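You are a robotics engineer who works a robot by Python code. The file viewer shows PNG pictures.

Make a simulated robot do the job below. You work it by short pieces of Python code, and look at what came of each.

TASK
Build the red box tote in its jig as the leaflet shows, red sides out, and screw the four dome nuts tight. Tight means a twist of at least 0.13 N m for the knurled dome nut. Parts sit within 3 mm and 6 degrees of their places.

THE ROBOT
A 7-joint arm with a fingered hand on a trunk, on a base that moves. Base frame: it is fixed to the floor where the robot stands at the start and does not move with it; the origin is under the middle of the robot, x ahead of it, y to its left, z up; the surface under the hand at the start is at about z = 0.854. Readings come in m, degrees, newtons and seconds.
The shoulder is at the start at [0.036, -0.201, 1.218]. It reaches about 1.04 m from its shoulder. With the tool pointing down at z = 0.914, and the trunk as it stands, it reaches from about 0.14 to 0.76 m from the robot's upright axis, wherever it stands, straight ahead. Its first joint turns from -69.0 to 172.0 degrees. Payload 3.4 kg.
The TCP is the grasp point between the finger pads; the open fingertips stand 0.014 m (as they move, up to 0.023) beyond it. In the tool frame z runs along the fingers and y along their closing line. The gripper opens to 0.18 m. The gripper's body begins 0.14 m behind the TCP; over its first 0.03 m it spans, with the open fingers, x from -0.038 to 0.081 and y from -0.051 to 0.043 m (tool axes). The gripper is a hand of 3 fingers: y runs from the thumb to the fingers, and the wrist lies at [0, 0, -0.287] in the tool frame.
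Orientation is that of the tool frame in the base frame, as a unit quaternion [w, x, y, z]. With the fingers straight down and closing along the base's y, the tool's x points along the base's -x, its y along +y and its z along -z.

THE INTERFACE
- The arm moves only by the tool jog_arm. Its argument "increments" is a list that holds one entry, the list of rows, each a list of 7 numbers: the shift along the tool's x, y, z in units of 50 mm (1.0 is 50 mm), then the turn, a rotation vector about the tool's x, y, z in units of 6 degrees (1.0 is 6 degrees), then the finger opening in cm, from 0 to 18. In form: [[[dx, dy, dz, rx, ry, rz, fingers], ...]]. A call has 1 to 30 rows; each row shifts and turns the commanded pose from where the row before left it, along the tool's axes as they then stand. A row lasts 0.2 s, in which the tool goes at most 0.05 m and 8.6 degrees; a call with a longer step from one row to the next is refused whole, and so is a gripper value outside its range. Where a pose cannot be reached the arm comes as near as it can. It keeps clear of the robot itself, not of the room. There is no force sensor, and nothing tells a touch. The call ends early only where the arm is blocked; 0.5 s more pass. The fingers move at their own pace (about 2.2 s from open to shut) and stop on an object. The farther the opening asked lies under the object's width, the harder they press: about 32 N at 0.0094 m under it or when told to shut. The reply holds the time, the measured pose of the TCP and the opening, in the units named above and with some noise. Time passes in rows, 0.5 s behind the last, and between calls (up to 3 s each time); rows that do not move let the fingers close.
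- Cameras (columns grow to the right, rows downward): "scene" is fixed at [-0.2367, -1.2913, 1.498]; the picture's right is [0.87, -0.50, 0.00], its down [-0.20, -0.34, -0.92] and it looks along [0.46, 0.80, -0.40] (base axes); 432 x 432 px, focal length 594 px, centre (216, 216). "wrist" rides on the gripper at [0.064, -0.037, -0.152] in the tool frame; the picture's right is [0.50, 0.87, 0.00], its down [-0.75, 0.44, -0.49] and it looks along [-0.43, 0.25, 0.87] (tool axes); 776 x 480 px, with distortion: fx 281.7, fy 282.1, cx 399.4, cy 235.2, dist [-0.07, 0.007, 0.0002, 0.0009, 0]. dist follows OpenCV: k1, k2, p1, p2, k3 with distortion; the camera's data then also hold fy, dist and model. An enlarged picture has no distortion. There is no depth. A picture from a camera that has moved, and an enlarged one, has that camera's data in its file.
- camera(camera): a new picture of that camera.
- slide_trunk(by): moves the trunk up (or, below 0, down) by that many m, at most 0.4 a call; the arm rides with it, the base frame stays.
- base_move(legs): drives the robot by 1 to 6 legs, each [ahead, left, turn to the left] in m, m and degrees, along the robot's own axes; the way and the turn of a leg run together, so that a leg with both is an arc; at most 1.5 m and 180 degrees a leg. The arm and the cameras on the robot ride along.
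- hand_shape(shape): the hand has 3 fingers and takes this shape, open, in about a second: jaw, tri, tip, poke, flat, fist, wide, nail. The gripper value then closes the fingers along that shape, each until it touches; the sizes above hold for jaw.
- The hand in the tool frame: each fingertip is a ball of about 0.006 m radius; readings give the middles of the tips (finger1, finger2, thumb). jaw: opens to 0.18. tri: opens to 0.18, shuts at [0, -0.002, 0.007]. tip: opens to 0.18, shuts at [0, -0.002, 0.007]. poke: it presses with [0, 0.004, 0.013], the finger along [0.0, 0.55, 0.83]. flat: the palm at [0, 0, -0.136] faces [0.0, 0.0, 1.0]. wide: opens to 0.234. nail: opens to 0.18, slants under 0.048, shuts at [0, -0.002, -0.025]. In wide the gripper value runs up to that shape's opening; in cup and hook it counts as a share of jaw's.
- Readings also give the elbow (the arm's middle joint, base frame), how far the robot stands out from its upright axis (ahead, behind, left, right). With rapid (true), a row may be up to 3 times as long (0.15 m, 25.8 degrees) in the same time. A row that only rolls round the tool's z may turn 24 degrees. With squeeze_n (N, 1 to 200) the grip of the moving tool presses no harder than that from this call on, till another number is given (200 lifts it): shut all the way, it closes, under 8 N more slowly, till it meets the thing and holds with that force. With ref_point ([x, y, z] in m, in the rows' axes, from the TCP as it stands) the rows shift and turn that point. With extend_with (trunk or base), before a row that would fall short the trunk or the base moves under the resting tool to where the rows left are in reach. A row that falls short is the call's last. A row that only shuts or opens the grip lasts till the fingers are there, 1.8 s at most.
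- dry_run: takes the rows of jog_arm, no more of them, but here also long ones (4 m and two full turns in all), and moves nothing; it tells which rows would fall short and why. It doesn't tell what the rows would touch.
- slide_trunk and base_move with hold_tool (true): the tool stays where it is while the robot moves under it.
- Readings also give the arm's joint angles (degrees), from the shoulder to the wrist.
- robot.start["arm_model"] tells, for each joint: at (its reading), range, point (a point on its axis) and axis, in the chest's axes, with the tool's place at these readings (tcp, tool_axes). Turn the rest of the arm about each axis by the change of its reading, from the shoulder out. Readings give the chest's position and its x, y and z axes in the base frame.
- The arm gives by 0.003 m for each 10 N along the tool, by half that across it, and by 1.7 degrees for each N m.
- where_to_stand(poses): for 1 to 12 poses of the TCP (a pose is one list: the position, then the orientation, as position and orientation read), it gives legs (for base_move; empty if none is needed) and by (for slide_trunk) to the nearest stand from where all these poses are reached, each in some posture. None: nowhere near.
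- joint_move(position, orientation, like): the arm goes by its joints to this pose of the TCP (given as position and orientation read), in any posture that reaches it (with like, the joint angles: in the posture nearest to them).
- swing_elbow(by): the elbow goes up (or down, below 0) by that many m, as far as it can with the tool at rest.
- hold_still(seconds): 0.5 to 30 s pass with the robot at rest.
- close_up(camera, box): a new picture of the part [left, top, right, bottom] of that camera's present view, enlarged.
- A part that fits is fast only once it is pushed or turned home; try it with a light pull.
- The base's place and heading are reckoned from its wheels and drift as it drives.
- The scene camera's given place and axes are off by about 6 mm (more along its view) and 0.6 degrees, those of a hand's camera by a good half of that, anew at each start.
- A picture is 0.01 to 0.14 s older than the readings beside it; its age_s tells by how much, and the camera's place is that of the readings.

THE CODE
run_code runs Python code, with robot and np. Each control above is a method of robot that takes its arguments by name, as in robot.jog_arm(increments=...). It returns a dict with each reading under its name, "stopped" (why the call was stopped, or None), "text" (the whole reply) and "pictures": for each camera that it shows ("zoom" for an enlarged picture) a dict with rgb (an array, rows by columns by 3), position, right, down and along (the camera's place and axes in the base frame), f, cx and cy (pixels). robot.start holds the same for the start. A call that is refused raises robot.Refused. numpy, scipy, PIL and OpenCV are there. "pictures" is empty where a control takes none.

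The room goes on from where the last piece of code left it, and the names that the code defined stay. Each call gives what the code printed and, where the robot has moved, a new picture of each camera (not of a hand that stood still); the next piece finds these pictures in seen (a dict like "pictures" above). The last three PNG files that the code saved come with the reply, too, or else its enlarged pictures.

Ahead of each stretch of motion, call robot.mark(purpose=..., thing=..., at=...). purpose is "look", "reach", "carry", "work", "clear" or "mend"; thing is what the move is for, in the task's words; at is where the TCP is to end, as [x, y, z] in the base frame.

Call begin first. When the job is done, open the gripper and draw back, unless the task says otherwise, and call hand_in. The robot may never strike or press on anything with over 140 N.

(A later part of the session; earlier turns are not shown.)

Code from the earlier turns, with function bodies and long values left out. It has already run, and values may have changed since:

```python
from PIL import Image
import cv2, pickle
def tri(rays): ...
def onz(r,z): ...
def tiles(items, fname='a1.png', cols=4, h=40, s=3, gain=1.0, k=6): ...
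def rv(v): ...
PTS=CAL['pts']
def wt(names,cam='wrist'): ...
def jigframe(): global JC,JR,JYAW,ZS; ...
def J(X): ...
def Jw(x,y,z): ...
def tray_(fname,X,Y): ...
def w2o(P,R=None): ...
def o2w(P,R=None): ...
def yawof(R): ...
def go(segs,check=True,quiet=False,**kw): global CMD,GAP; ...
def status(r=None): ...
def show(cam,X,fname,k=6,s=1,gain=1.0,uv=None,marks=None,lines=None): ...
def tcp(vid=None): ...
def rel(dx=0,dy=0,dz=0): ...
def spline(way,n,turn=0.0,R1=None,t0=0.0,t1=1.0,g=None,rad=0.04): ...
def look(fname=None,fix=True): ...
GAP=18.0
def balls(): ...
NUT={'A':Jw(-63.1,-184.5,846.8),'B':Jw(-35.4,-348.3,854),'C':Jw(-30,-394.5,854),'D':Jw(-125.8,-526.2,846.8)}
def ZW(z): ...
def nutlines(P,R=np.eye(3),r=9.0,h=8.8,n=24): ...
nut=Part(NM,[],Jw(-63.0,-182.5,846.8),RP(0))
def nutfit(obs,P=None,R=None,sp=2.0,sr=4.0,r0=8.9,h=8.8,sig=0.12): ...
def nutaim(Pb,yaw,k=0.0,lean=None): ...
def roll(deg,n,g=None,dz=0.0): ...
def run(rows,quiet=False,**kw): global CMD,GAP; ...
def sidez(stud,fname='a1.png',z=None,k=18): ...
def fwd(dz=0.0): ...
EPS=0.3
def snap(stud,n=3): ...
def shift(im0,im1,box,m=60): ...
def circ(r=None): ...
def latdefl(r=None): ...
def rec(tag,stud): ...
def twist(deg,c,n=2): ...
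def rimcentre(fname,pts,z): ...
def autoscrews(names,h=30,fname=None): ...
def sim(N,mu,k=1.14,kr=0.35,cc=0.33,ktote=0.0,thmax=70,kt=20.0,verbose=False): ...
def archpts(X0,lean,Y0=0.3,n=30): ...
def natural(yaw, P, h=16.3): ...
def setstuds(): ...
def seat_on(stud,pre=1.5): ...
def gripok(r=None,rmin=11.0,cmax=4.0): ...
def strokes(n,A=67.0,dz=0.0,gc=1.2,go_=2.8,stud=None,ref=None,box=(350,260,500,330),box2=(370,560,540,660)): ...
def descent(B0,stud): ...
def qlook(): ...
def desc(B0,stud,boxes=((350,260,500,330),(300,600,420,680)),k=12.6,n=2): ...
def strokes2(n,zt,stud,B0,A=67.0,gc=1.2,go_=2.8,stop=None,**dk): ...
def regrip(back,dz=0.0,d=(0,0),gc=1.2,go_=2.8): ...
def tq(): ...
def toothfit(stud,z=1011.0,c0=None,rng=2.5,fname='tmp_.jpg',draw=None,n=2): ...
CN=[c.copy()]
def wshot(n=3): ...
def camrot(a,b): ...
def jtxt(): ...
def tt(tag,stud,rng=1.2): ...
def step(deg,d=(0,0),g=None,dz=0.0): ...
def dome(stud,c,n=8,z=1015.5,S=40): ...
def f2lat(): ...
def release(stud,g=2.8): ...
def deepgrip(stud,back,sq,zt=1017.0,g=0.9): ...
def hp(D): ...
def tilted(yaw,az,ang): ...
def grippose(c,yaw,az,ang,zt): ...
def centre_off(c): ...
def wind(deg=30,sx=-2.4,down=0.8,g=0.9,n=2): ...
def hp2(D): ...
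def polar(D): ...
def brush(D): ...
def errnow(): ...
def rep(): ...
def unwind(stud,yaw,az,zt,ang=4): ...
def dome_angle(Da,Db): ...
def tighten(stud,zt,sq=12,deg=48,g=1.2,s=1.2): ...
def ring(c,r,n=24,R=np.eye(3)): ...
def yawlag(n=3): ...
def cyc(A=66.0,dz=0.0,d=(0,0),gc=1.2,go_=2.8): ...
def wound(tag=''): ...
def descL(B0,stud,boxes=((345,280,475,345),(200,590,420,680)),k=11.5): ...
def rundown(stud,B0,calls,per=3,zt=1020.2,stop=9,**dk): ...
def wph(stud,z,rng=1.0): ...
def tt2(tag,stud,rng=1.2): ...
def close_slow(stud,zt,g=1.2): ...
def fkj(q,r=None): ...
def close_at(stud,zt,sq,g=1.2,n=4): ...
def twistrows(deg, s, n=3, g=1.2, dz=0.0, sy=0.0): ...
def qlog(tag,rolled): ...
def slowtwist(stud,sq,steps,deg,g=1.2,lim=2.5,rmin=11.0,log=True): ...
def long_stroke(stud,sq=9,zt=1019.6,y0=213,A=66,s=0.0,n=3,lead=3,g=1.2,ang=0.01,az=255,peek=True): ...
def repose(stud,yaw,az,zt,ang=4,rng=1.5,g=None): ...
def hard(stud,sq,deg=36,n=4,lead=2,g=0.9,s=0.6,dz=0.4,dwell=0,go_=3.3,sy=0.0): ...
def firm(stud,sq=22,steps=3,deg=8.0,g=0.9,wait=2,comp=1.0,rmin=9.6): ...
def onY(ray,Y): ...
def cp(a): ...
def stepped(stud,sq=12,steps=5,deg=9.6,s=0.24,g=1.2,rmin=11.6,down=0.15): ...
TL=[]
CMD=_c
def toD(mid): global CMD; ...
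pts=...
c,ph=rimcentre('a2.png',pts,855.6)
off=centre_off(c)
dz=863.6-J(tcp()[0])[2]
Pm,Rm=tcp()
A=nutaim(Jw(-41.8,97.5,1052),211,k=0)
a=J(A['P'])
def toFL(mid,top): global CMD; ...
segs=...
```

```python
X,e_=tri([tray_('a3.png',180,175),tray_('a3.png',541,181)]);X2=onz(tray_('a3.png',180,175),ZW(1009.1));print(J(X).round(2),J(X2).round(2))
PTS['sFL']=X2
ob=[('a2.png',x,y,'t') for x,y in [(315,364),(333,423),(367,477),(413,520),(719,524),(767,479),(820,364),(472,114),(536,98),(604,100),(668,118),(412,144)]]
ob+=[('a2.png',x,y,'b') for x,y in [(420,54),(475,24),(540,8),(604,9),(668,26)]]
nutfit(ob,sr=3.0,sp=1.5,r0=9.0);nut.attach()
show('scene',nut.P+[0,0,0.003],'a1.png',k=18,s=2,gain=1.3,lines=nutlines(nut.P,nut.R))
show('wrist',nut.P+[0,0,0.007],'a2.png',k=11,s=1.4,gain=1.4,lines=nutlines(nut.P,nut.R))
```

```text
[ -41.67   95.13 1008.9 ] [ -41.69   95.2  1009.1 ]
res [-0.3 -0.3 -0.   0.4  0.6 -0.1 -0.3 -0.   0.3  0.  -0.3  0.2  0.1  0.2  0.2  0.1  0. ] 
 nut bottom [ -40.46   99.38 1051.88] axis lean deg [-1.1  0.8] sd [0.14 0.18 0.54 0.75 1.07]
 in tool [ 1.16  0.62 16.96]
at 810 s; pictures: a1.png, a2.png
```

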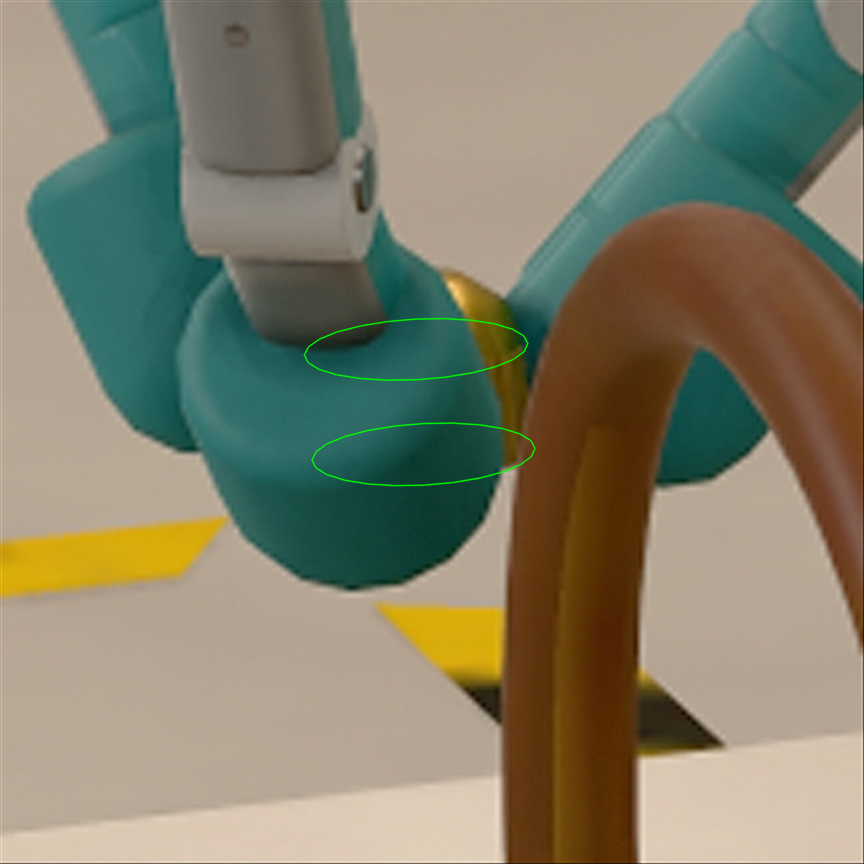

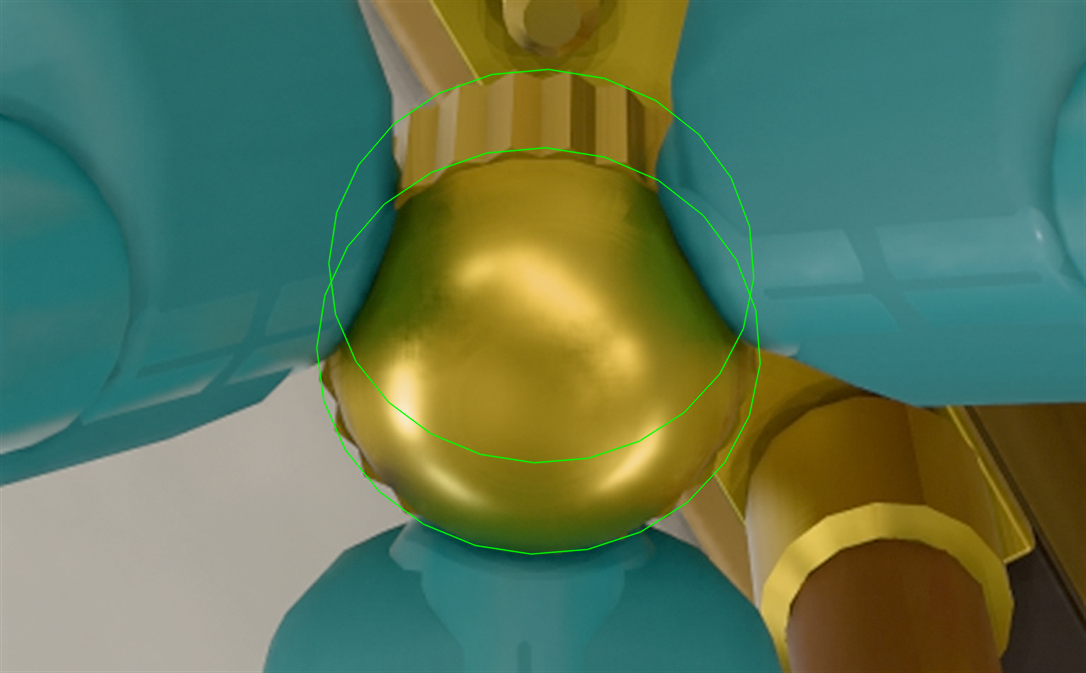

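```python
d=J(PTS['sFL'])-J(nut.P);dz=1014.5-J(nut.P)[2];print(d,dz)
r=go([dict(P=rel(d[0]*0.2,d[1]*0.2,dz*0.15),n=1,ease=False),dict(P=rel(d[0]*0.9,d[1]*0.9,dz*0.7),n=2,ease=False),dict(P=rel(d[0],d[1],dz*0.92),n=1,ease=False),dict(P=rel(d[0],d[1],dz),n=1,ease=False)])
look();nut.follow();d=J(PTS['sFL'])-J(nut.P);print('to go',d.round(2))
if np.linalg.norm(d[:2])<1.5: seat_on('sFL')
sidez('sFL','a1.png')
show('wrist',nut.P+[0,0,0.007],'a2.png',k=7,s=1.4,gain=1.3,lines=nutlines(nut.P,nut.R))
```

```text
[ -1.2254  -4.1722 -42.7818] -37.381831419668515
t 811.9 jig [ -43.4   95.1 1032.5] yaw -148.6 err mm [1.9 1.9 0.2] err deg [ 0.15 -0.43  0.4 ] gap 0.0153 q [87.2, -7.0, -94.0, 88.0, -93.3, 86.3, -19.0] 
   tips [[12.8, 6.2, 5.5], [-9.7, 6.3, 5.6], [0.9, -11.6, 7.0]] base [-0.0031, -0.1417, -0.2] chest [0.0053, -0.1427, 1.3665]
tFL area ratio 0.11 dropped; tFR area ratio 2.09 dropped; tBR area ratio 0.52 dropped; w348 corr [ 1.18  0.88  0.74  0.09 -0.04 -0.02] {'tBL': [-0.1, -0.2], 'jFL': [-0.4, -0.6], 'rFR': [-0.3, 0.3], 'jBL': [0.8, 0.4]} 
  tcp [ -43.6   94.1 1030.6] yaw -148.65 tilt [0.46 0.19] | cmd [ -45.3   93.2 1032.3] -149.0 [-0.  0.]
to go [ 0.44  0.97 -4.59]
t 813.1 jig [ -44.8   94.9 1023.2] yaw -148.6 err mm [0.1 0.7 0.5] err deg [ 0.11 -0.32  0.4 ] gap 0.0152 q [86.6, -7.1, -94.6, 87.6, -93.9, 85.7, -19.3] 
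   tips [[12.8, 6.2, 5.5], [-9.7, 6.3, 5.6], [0.9, -11.6, 7.0]] base [-0.0031, -0.1417, -0.2] chest [0.0051, -0.1427, 1.3665]
w349 corr [ 0.58  1.5  -0.7   0.07 -0.02  0.03] {'tBL': [-0.0, -0.2], 'jFL': [-0.5, -0.3], 'rFR': [0.2, 0.3], 'jBL': [0.2, -0.1]} 
  tcp [ -42.9   94.7 1022.1] yaw -148.62 tilt [0.39 0.22] | cmd [ -44.9   94.2 1022.7] -149.0 [-0.  0.]
nut if still in place [ -41.46   94.81 1005.17]
at 813 s; pictures: scene, wrist, a1.png, a2.png
```

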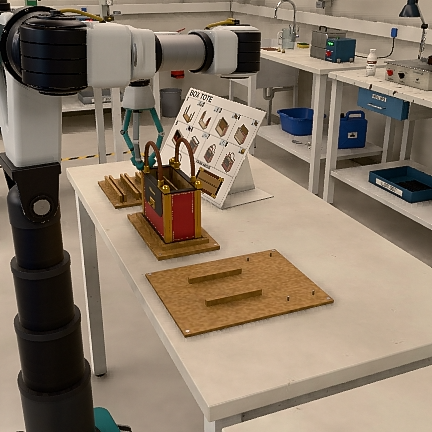

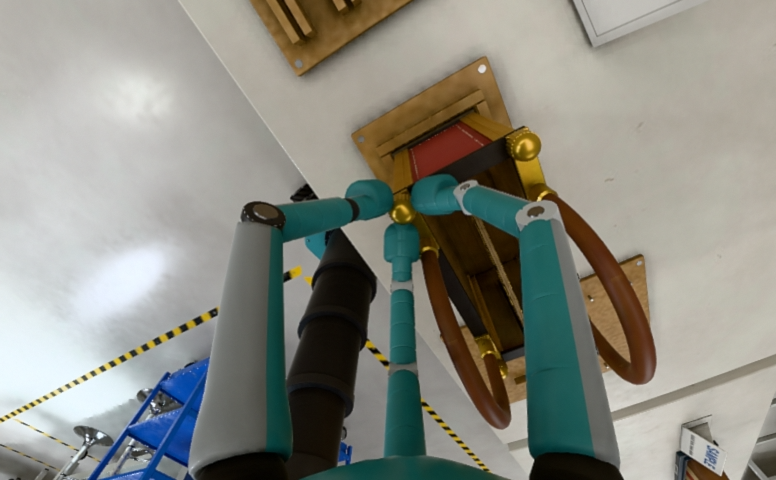

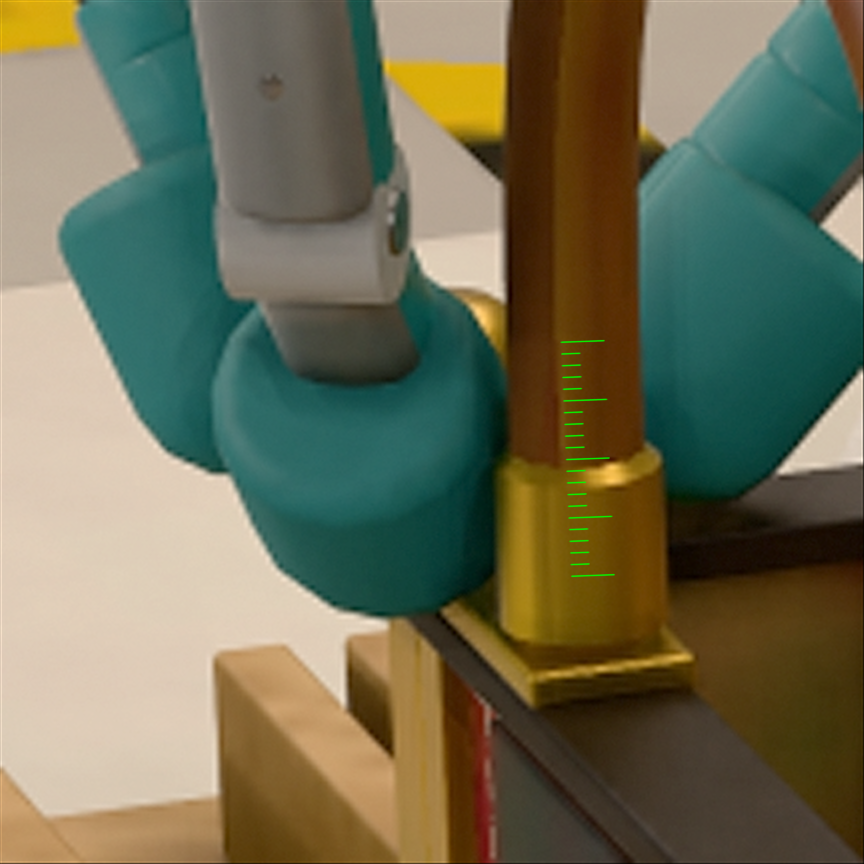

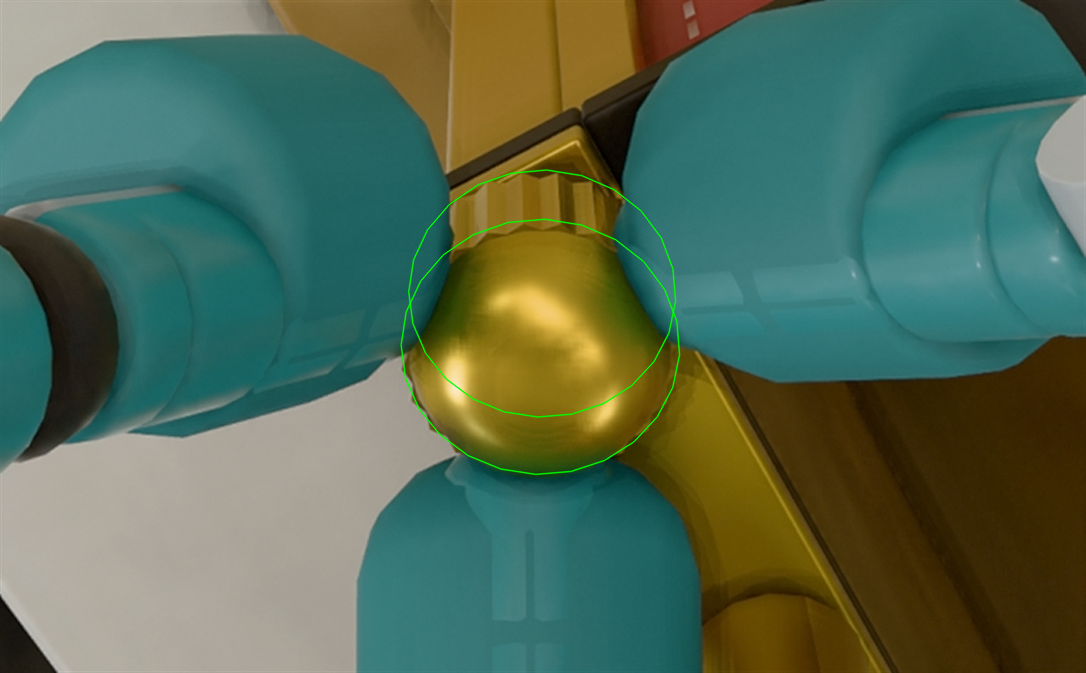

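```python
import inspect
print(EPS, GAP, CN)
qlook()
status()
sidez('sFL','a1.png')
print(gripok(), latdefl())
```

```text
0.3 1.2 [array([40.1042, 95.0166])]
t 813.1 jig [ -44.8   94.9 1023.2] yaw -148.6 err mm [0.1 0.7 0.5] err deg [ 0.11 -0.32  0.4 ] gap 0.0152 q [86.6, -7.1, -94.6, 87.6, -93.9, 85.7, -19.3] 
   tips [[12.8, 6.2, 5.5], [-9.7, 6.3, 5.6], [0.9, -11.6, 7.0]] base [-0.0031, -0.1417, -0.2] chest [0.0051, -0.1427, 1.3665]
(np.True_, array([1.526 , 0.8593]), np.float64(12.474994241229238), np.float64(0.4004218173645313)) [[14.2, -1.0, 5.5], [11.6, -0.6, 5.6], [11.6, 0.9, 7.0]]
at 813 s; pictures: a1.png
```

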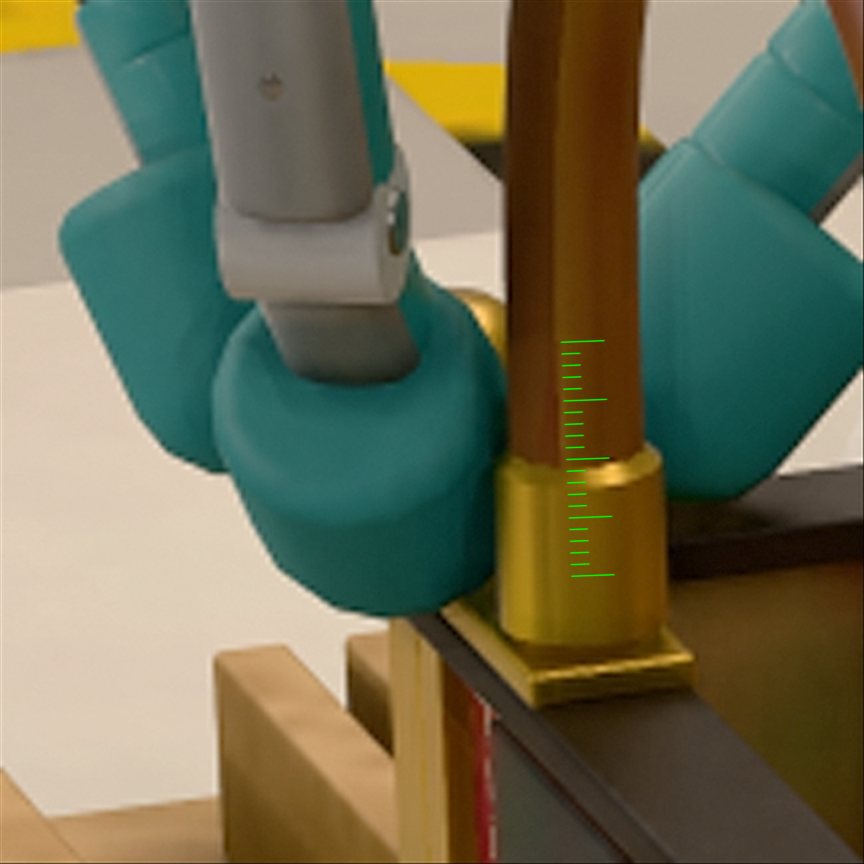

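```python
print(J(tcp()[0]).round(1), (yawof(tcp()[1])-JYAW)%360)
c,ph,s=toothfit('sFL',z=1014.5,rng=2.5,fname='a2.png')
print(c,ph,s,centre_off(c))
```

```text
[ -42.9   94.7 1022.1] 211.3816851197584
[-41.6553  94.9118] 8.27460741297638 39.758250806413955 [-0.1636  0.5598]
at 813 s; pictures: a2.png
```

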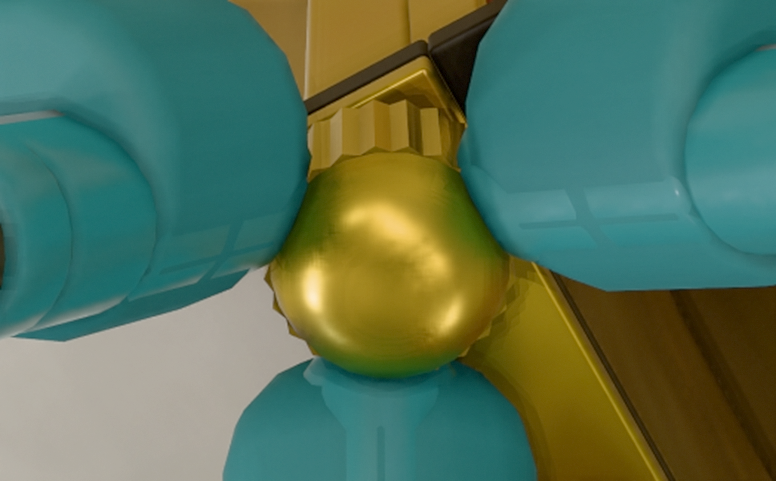

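```python
robot.mark(purpose="work",thing="dome nut",at=[float(v) for v in CMD[0]])
run(roll(64,3,dz=0.2),squeeze_n=9)
qlook();print(gripok(),latdefl(),J(tcp()[0]).round(1))
c,ph,s=toothfit('sFL',z=1014.3,rng=1.5,fname='a2.png');print(c,ph,s,centre_off(c))
_=sidez('sFL','a1.png')
```

```text
t 814.3 jig [ -45.    95.2 1022.6] yaw 147.25 err mm [-0.1  1.1  0.1] err deg [ 0.06 -0.25  0.25] gap 0.0151 q [85.4, -7.0, -93.5, 87.4, -94.9, 86.8, 44.6] 
   tips [[12.8, 6.2, 5.5], [-9.7, 6.3, 5.6], [0.9, -11.6, 7.0]] base [-0.0031, -0.1417, -0.2] chest [0.005, -0.1422, 1.3665]
(np.True_, array([1.526 , 0.8593]), np.float64(12.474994241229238), np.float64(0.25380984734778167)) [[14.2, -1.0, 5.5], [11.6, -0.6, 5.6], [11.6, 0.9, 7.0]] [ -42.4   95.9 1021.9]
[-41.7789  95.0471] 5.556087922012699 40.08283114876461 [0.3322 0.4731]
at 814 s; pictures: scene, wrist, a2.png, a1.png
```

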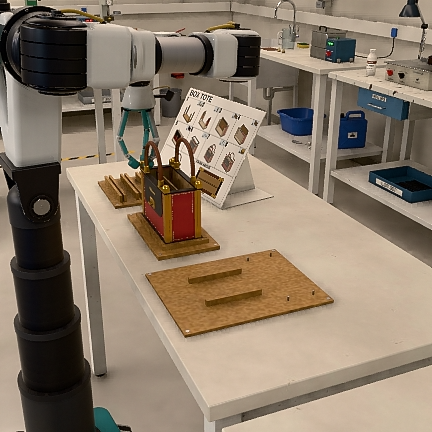

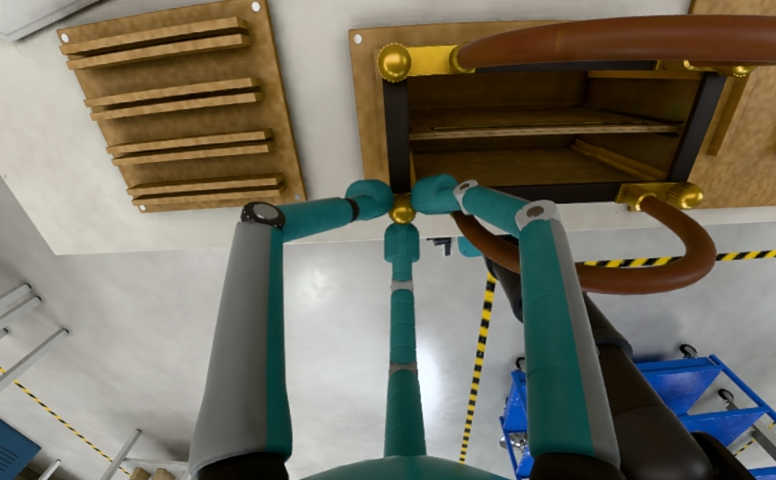

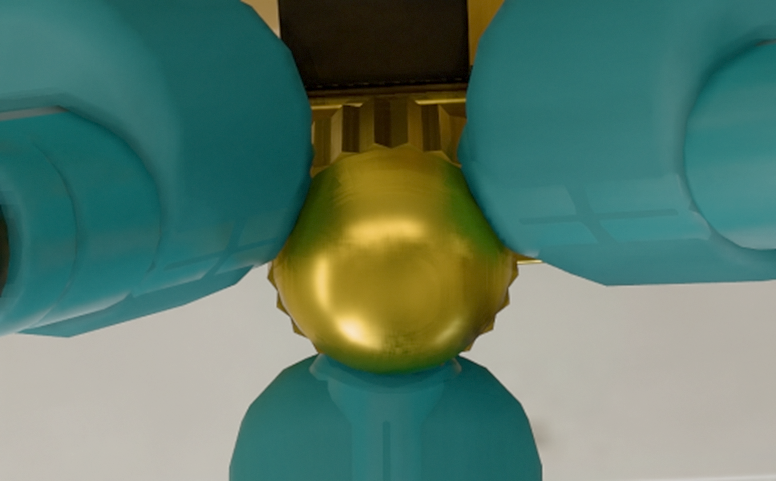

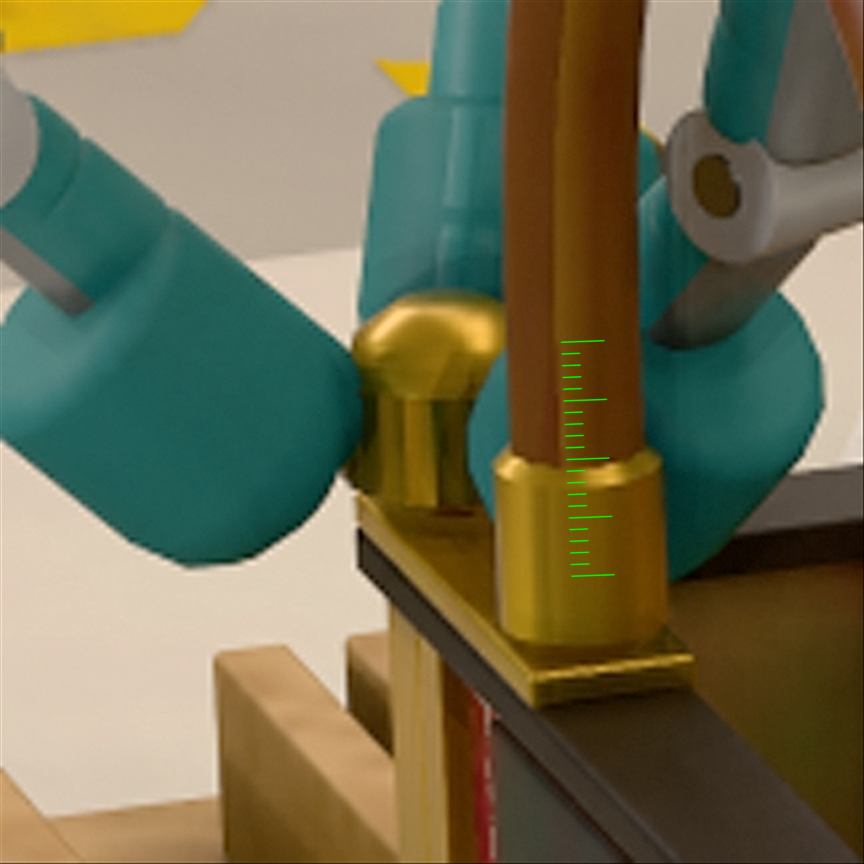

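```python
run(roll(EPS*2,2,2.9)+roll(-64.6,3,2.9))
qlook();print(circ(),J(tcp()[0]).round(1))
c,ph,s=toothfit('sFL',z=1014.3,rng=1.5,fname='a2.png');print(c,ph,s,centre_off(c));CN[0]=c
_=sidez('sFL','a1.png')
```

```text
t 816.0 jig [ -44.    94.2 1023.2] yaw -148.85 err mm [ 0.9 -0.   0.7] err deg [ 0.08 -0.22  0.15] gap 0.0308 q [86.7, -7.1, -94.9, 87.5, -93.7, 85.4, -19.0] 
   tips [[17.8, 10.1, 6.9], [-16.8, 10.1, 6.5], [0.2, -20.5, 6.8]] base [-0.0031, -0.1417, -0.2] chest [0.0053, -0.1426, 1.3665]
(array([ 0.5   , -0.3111]), np.float64(20.191117714675958)) [ -43.    95.1 1021.3]
[-41.7334  94.8978] 5.702563655145472 69.1146571542328 [-0.1552  0.1627]
at 816 s; pictures: scene, wrist, a2.png, a1.png
```

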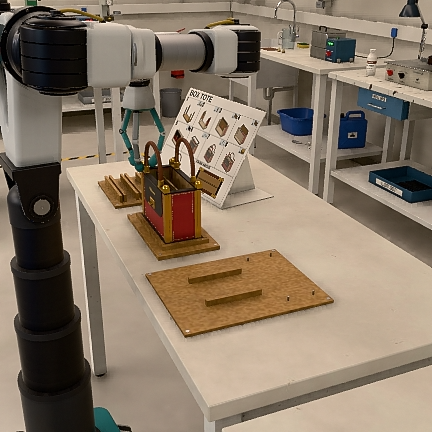

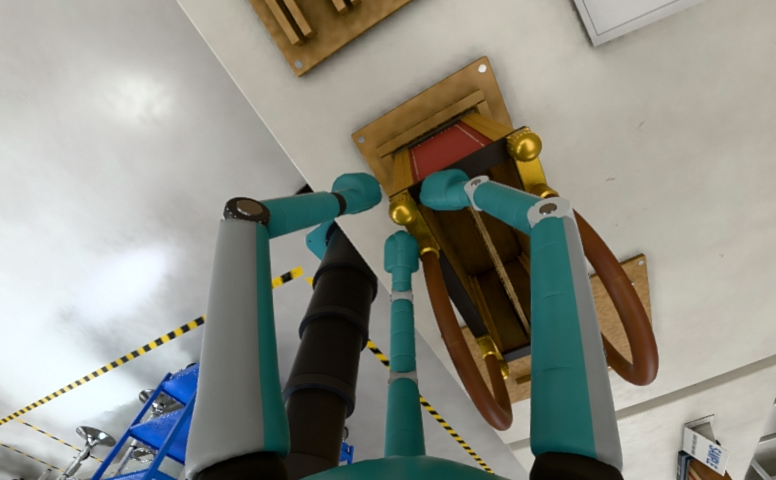

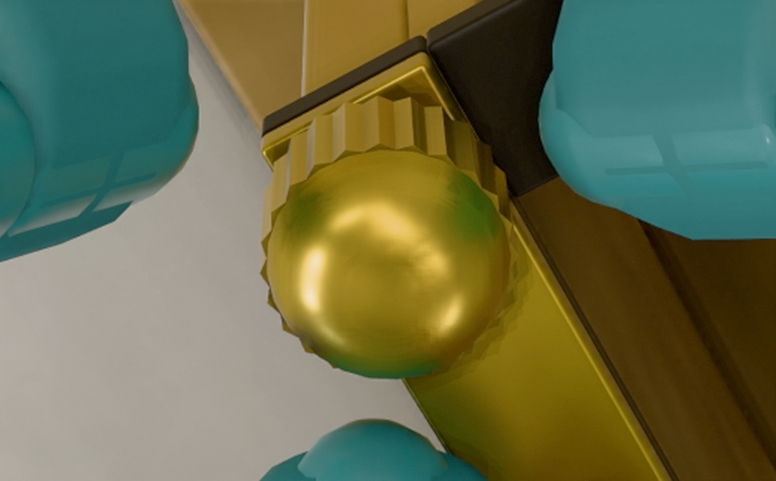

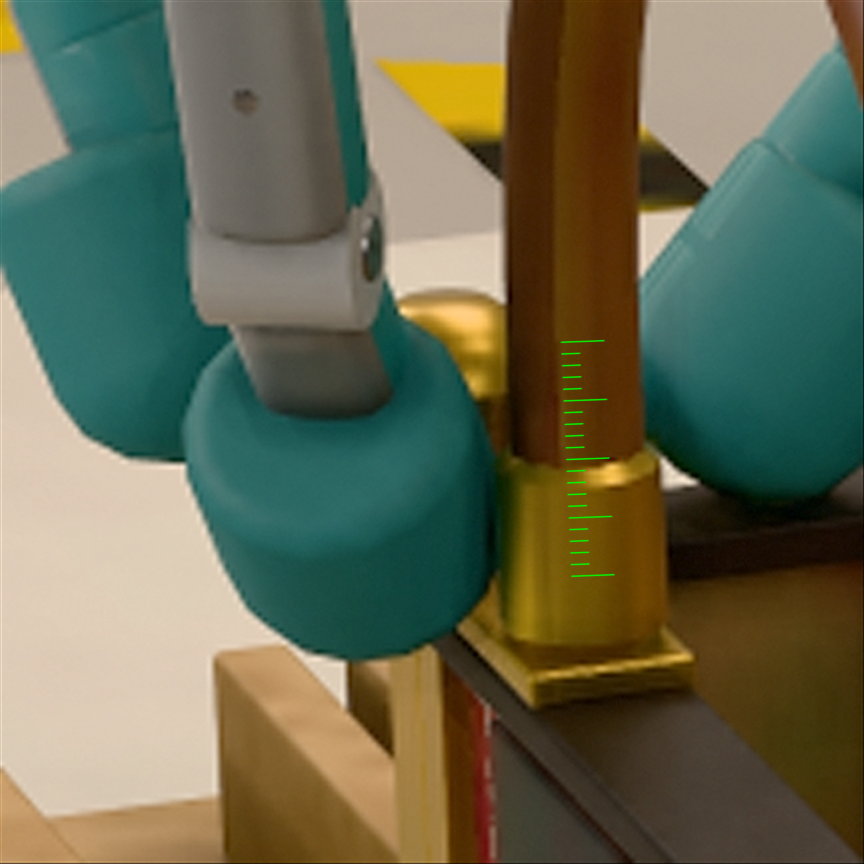

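```python
run(step(EPS,0.5*centre_off(CN[0]),g=1.2)+roll(EPS,1,1.2)+roll(63.4,3,1.2),squeeze_n=9)
print(wound())
B0=snap('sFL')
im=np.clip(B0,0,255).astype(np.uint8).copy()
BOX_FL=((385,283,490,345),(505,610,700,715))
for b in BOX_FL: cv2.rectangle(im,b[:2],b[2:],(0,255,0),1)
Image.fromarray(im).save('a1.png');print(B0.shape)
```

```text
t 817.5 jig [ -44.5   96.1 1020.6] yaw 147.25 err mm [ 0.4  1.9 -1.9] err deg [ 0.22 -0.05  0.25] gap 0.0165 q [85.6, -7.0, -93.9, 87.4, -94.6, 86.4, 44.5] 
   tips [[12.0, 7.4, 6.9], [-9.7, 5.2, 5.8], [-0.2, -12.4, 7.4]] base [-0.0031, -0.1417, -0.2] chest [0.0054, -0.1422, 1.3665]
 t 817.5 tcp [ -42.5   95.8 1021. ] yaw 147.4 lag 0.425 centre [1.8 0. ] r 12.6 lat [[14.1, 0.4, 6.9], [11.0, 0.3, 5.8], [12.4, -0.2, 7.4]]
True
(864, 864, 3)
at 818 s; pictures: scene, wrist, a1.png
```

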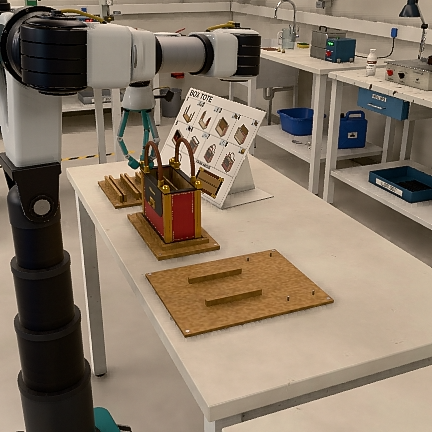

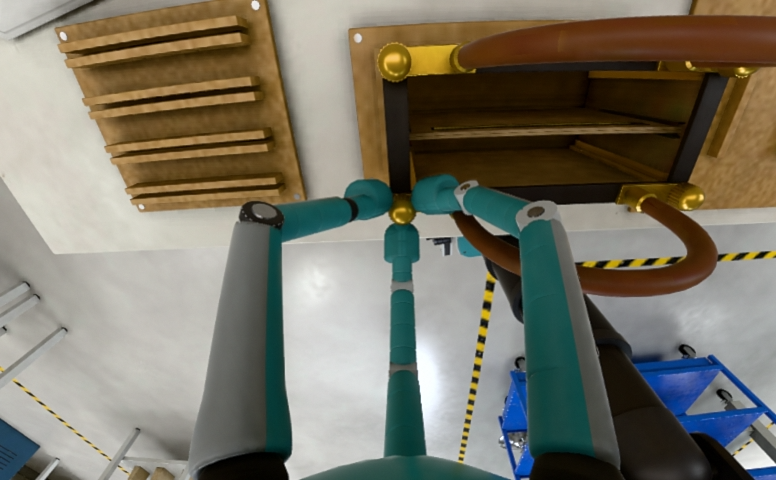

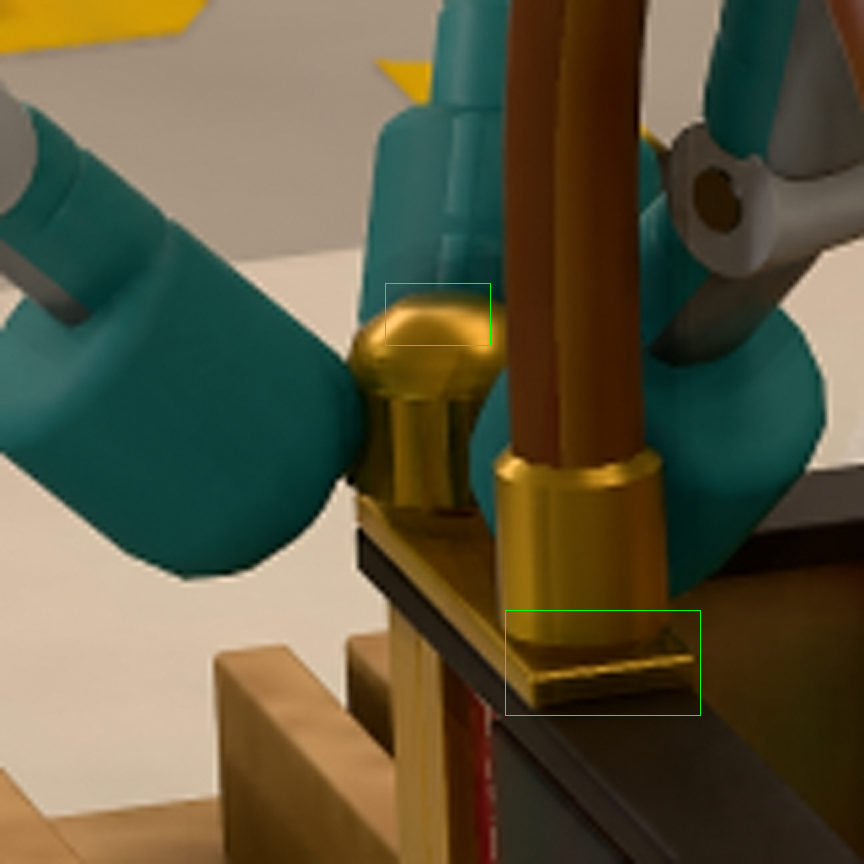

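```python
ok=rundown('sFL',B0,3,per=3,zt=1020.2,stop=2.4,boxes=BOX_FL)
_=sidez('sFL','a1.png')
```

```text
t 824.1 tcp [ -42.1   95.5 1019.9] yaw 147.3 lag 0.281 centre [0.2 0.1] r 13.0 lat [[13.3, -0.6, 7.3], [12.8, 0.1, 6.2], [12.9, -0.5, 5.7]]
    descent 0.33 frame [-0.3  0.3] q 0.99
 t 830.8 tcp [ -42.    95.6 1019.8] yaw 146.9 lag -0.056 centre [0.1 0.4] r 12.6 lat [[12.7, -1.3, 6.8], [12.7, 0.0, 7.2], [12.2, 0.4, 6.8]]
    descent 0.67 frame [-2.9  0.6] q 0.99
 t 837.3 tcp [ -42.7   95.3 1020.3] yaw 147.3 lag 0.289 centre [ 0.8 -1. ] r 12.9 lat [[13.1, -0.9, 6.7], [11.7, -0.3, 6.9], [13.8, -0.9, 6.7]]
    descent 1.03 frame [-2.7  0.5] q 0.99
at 837 s; pictures: scene, wrist, a1.png
```

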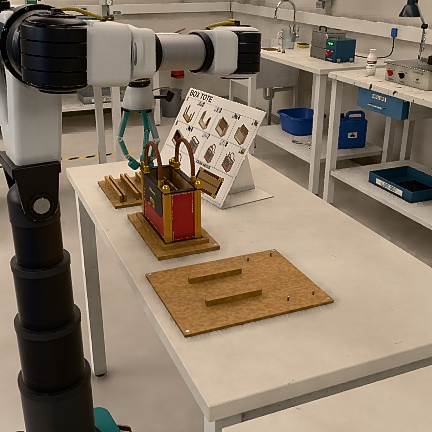

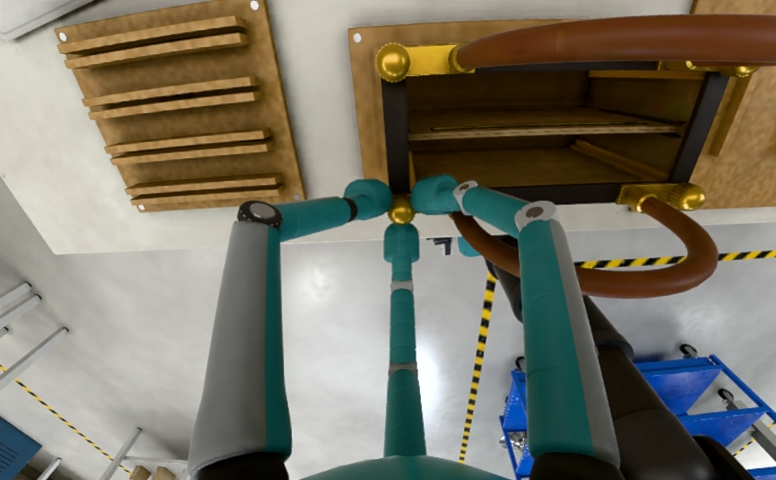

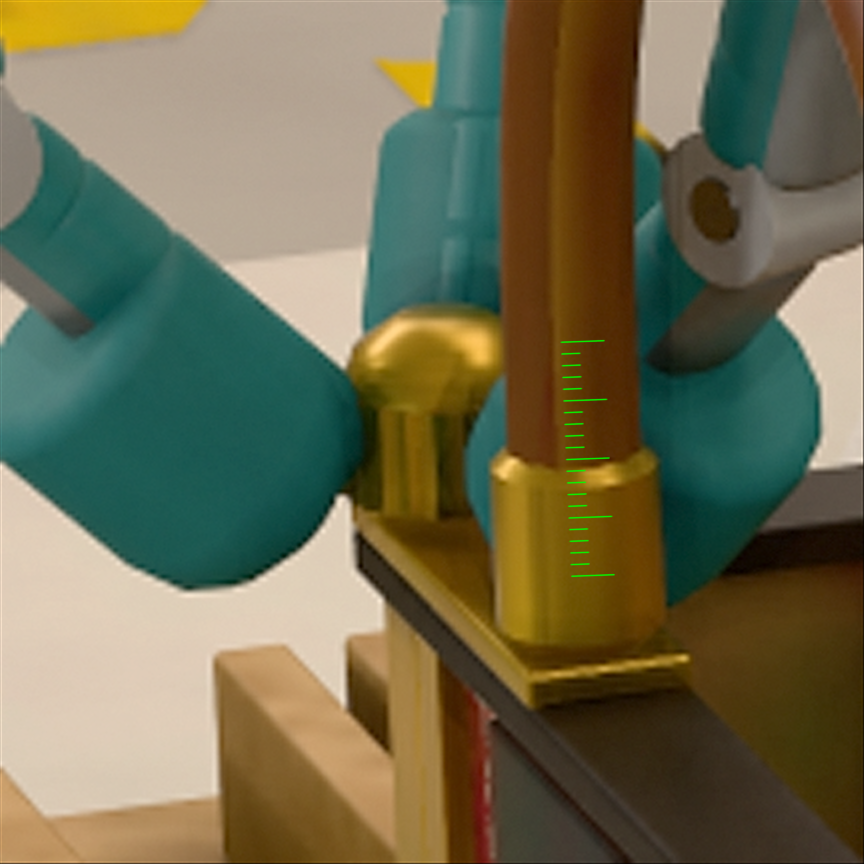

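```python
ok=rundown('sFL',B0,4,per=3,zt=1019.9,stop=2.3,boxes=BOX_FL)
_=sidez('sFL','a1.png')
```

```text
t 843.9 tcp [ -42.3   95.1 1020. ] yaw 147.3 lag 0.257 centre [-0.1 -0.8] r 13.0 lat [[12.5, -1.2, 6.6], [12.5, -1.8, 6.8], [13.8, -0.9, 6.7]]
    descent 1.40 frame [-4.4  0.7] q 0.99
 t 850.6 tcp [ -42.8   95.6 1019.9] yaw 147.4 lag 0.419 centre [ 1.6 -0.9] r 13.1 lat [[14.0, 0.0, 6.0], [11.3, 0.3, 5.7], [13.8, -0.9, 6.7]]
    descent 1.80 frame [-0.4  0.2] q 1.00
 t 857.2 tcp [ -42.3   95.8 1019.7] yaw 147.2 lag 0.196 centre [ 0.5 -0.9] r 13.0 lat [[12.9, -0.8, 7.7], [12.0, 0.1, 5.5], [13.8, -0.9, 6.7]]
    descent 2.17 frame [-0.7  0.3] q 0.99
 t 863.8 tcp [ -42.8   95.3 1020.3] yaw 147.4 lag 0.357 centre [ 1.3 -1.4] r 12.6 lat [[12.8, 0.2, 5.2], [10.8, 0.7, 5.3], [13.8, -0.9, 6.7]]
    descent 2.56 frame [-0.4  0.2] q 0.99
near the foot
at 864 s; pictures: scene, wrist, a1.png
```

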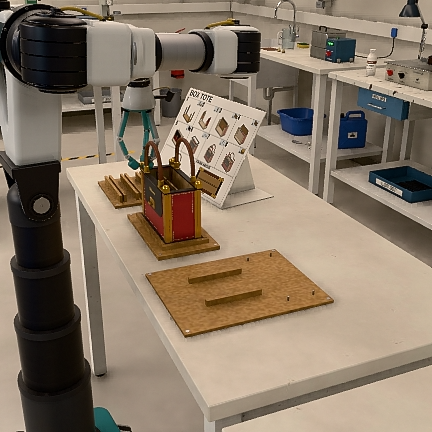

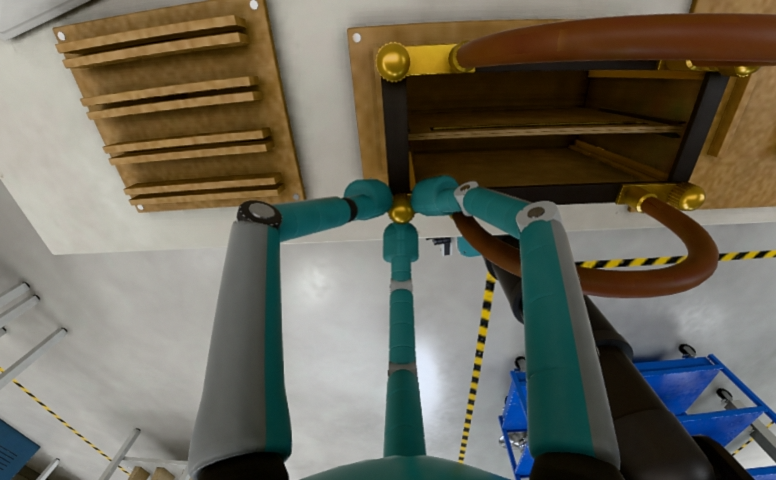

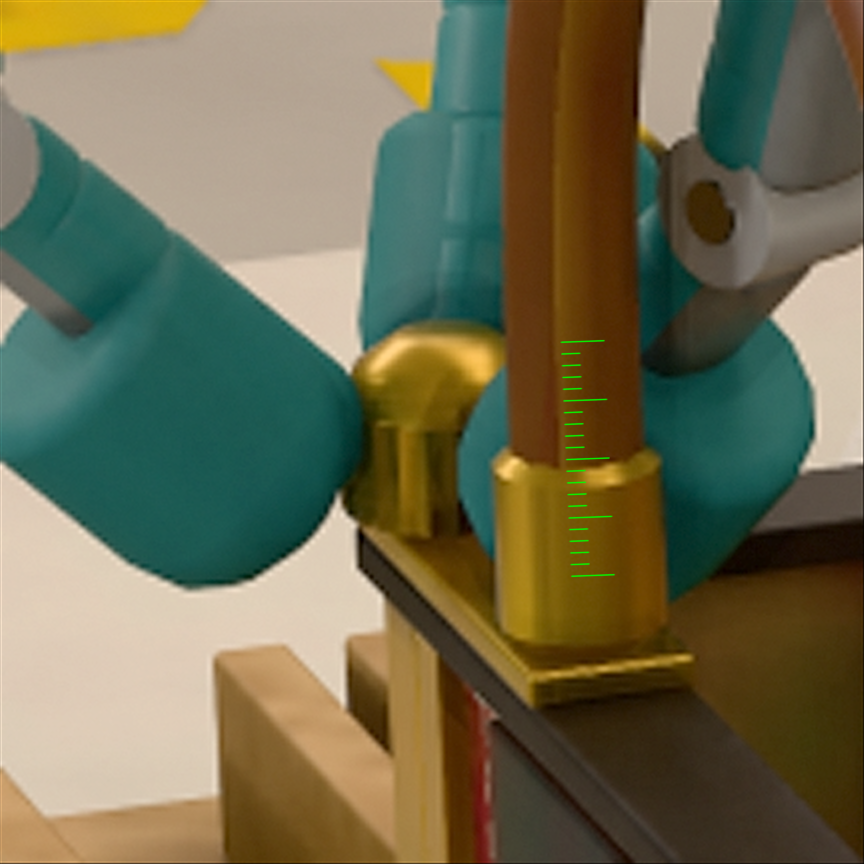

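```python
prev=2.56
for i in range(5):
    z=J(tcp()[0])[2];dz=float(np.clip((z-1019.7)*0.6,-0.6,0.6)) if abs(z-1019.7)>0.3 else 0.0
    r=run(cyc(dz=dz),quiet=True);ok=wound();d=descL(B0,'sFL',boxes=BOX_FL)
    print('    descent %.2f frame %s q %.2f'%(d[0],d[1].round(1),d[2]))
    L=latdefl();lat=np.mean([l[1] for l in L])
    if (not ok) or abs(lat)>1.5 or np.linalg.norm(d[1])>10 or d[0]-prev<0.04: print('resistance?');break
    prev=d[0]
_=sidez('sFL','a1.png')
```

```text
t 866.5 tcp [ -42.6   95.2 1019.9] yaw 147.3 lag 0.347 centre [ 0.  -0.7] r 13.2 lat [[12.8, 0.2, 5.2], [12.8, -0.1, 5.8], [13.8, 0.6, 6.1]]
    descent 2.71 frame [0.  0.1] q 1.00
 t 869.1 tcp [ -42.2   95.5 1019.7] yaw 147.3 lag 0.270 centre [0.2 0.2] r 12.9 lat [[13.1, -1.0, 6.7], [12.7, 0.3, 7.5], [12.7, 0.1, 5.7]]
    descent 2.77 frame [-0.9  0.8] q 0.99
 t 871.8 tcp [ -42.4   95.6 1019.9] yaw 147.3 lag 0.332 centre [1.  0.1] r 12.8 lat [[13.7, 0.2, 7.2], [12.1, -0.1, 5.8], [12.7, 0.1, 5.7]]
    descent 2.95 frame [-0.2  0.2] q 0.99
 t 874.3 tcp [ -42.1   95.2 1019.7] yaw 147.4 lag 0.378 centre [-0.3 -0.4] r 12.3 lat [[11.9, -0.6, 6.1], [12.3, 0.4, 6.6], [12.7, 0.1, 5.7]]
    descent 3.02 frame [0.8 1. ] q 0.99
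 t 878.7 tcp [ -42.9   95.7 1019.8] yaw 147.0 lag -0.017 centre [ 1.1 -0.1] r 12.6 lat [[13.4, -2.1, 6.1], [11.7, -0.8, 6.2], [12.7, 0.1, 5.7]]
    descent 3.08 frame [0.3 1.7] q 0.98
at 879 s; pictures: scene, wrist, a1.png
```

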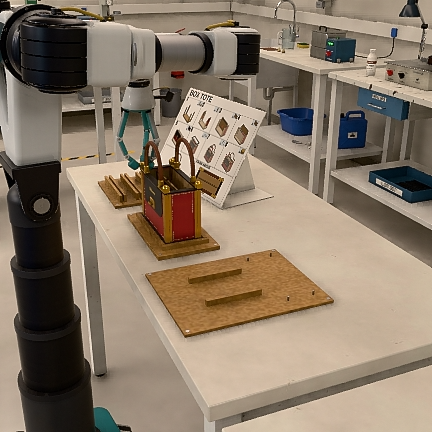

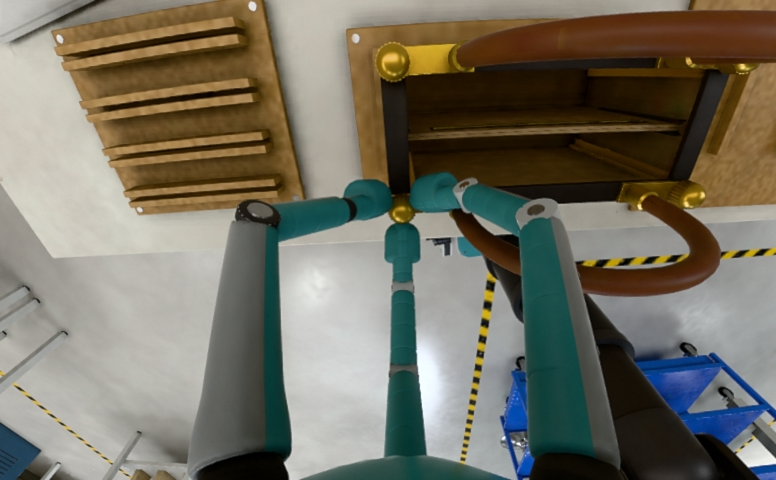

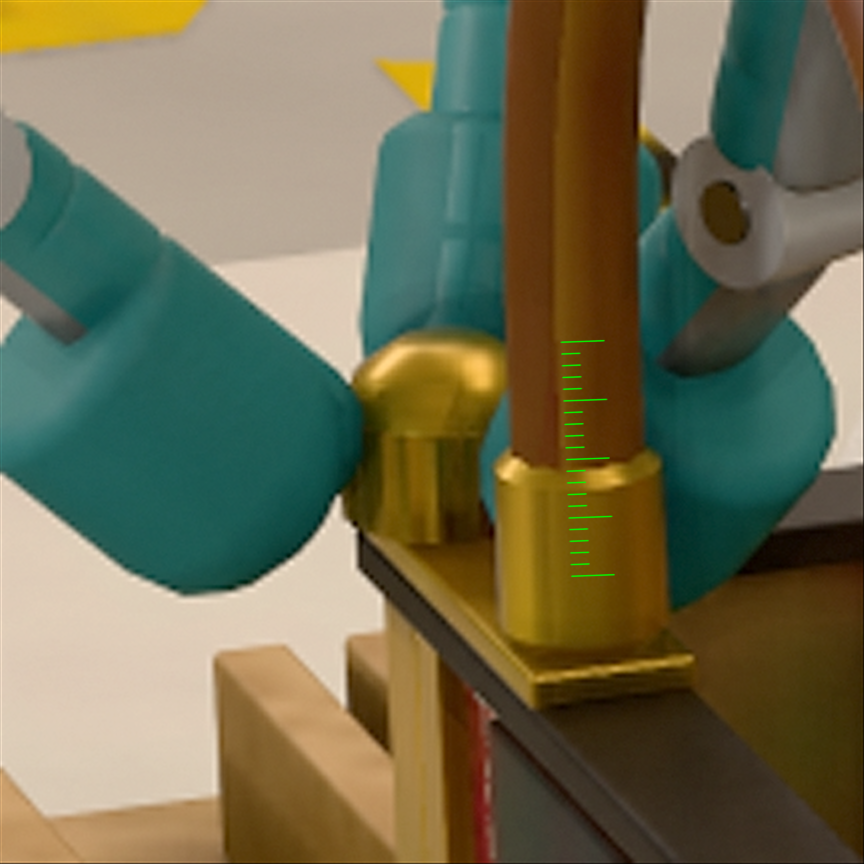

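```python
c,ph,s=toothfit('sFL',z=1011,rng=2.0,fname='a2.png');print(c,ph,s,centre_off(c));CN[0]=c
```

```text
[-42.2874  95.1316] 7.282673641126145 43.37806657958954 [0.3431 0.8347]
at 879 s; pictures: a2.png
```

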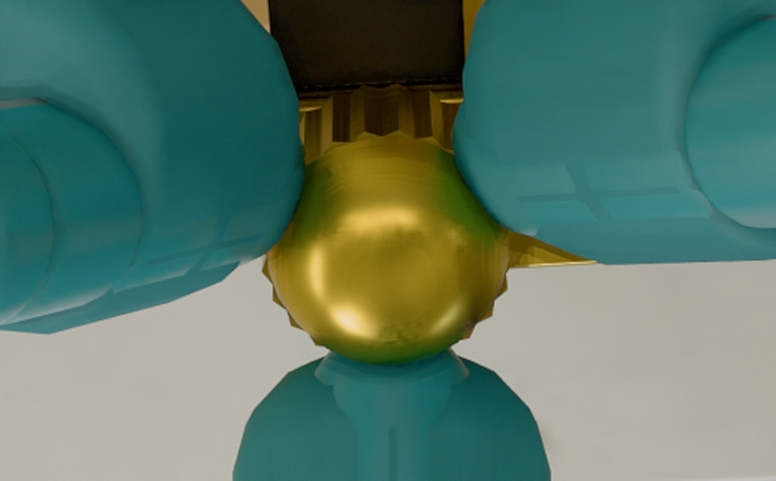

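```python
TL.clear() if 'TL' in globals() else None
unwind('sFL',207,285,1017.9)
_=sidez('sFL','a1.png')
print(centre_off(CN[0]))
```

```text
open   t 881.5 tcp [ -43.6   96.2 1016.9] yaw -152.8 err 0.18/0.21 | nut [-41.7  94.8] in tool [1.1 1.7] phase 5.9 (66) | gap 29.8 r 20.2 fingers [[20.5, -0.3, 6.9], [20.1, -0.3, 6.7], [20.1, 0.2, 7.1]]
[ 0.4242 -0.3312]
at 881 s; pictures: scene, wrist, a1.png
```

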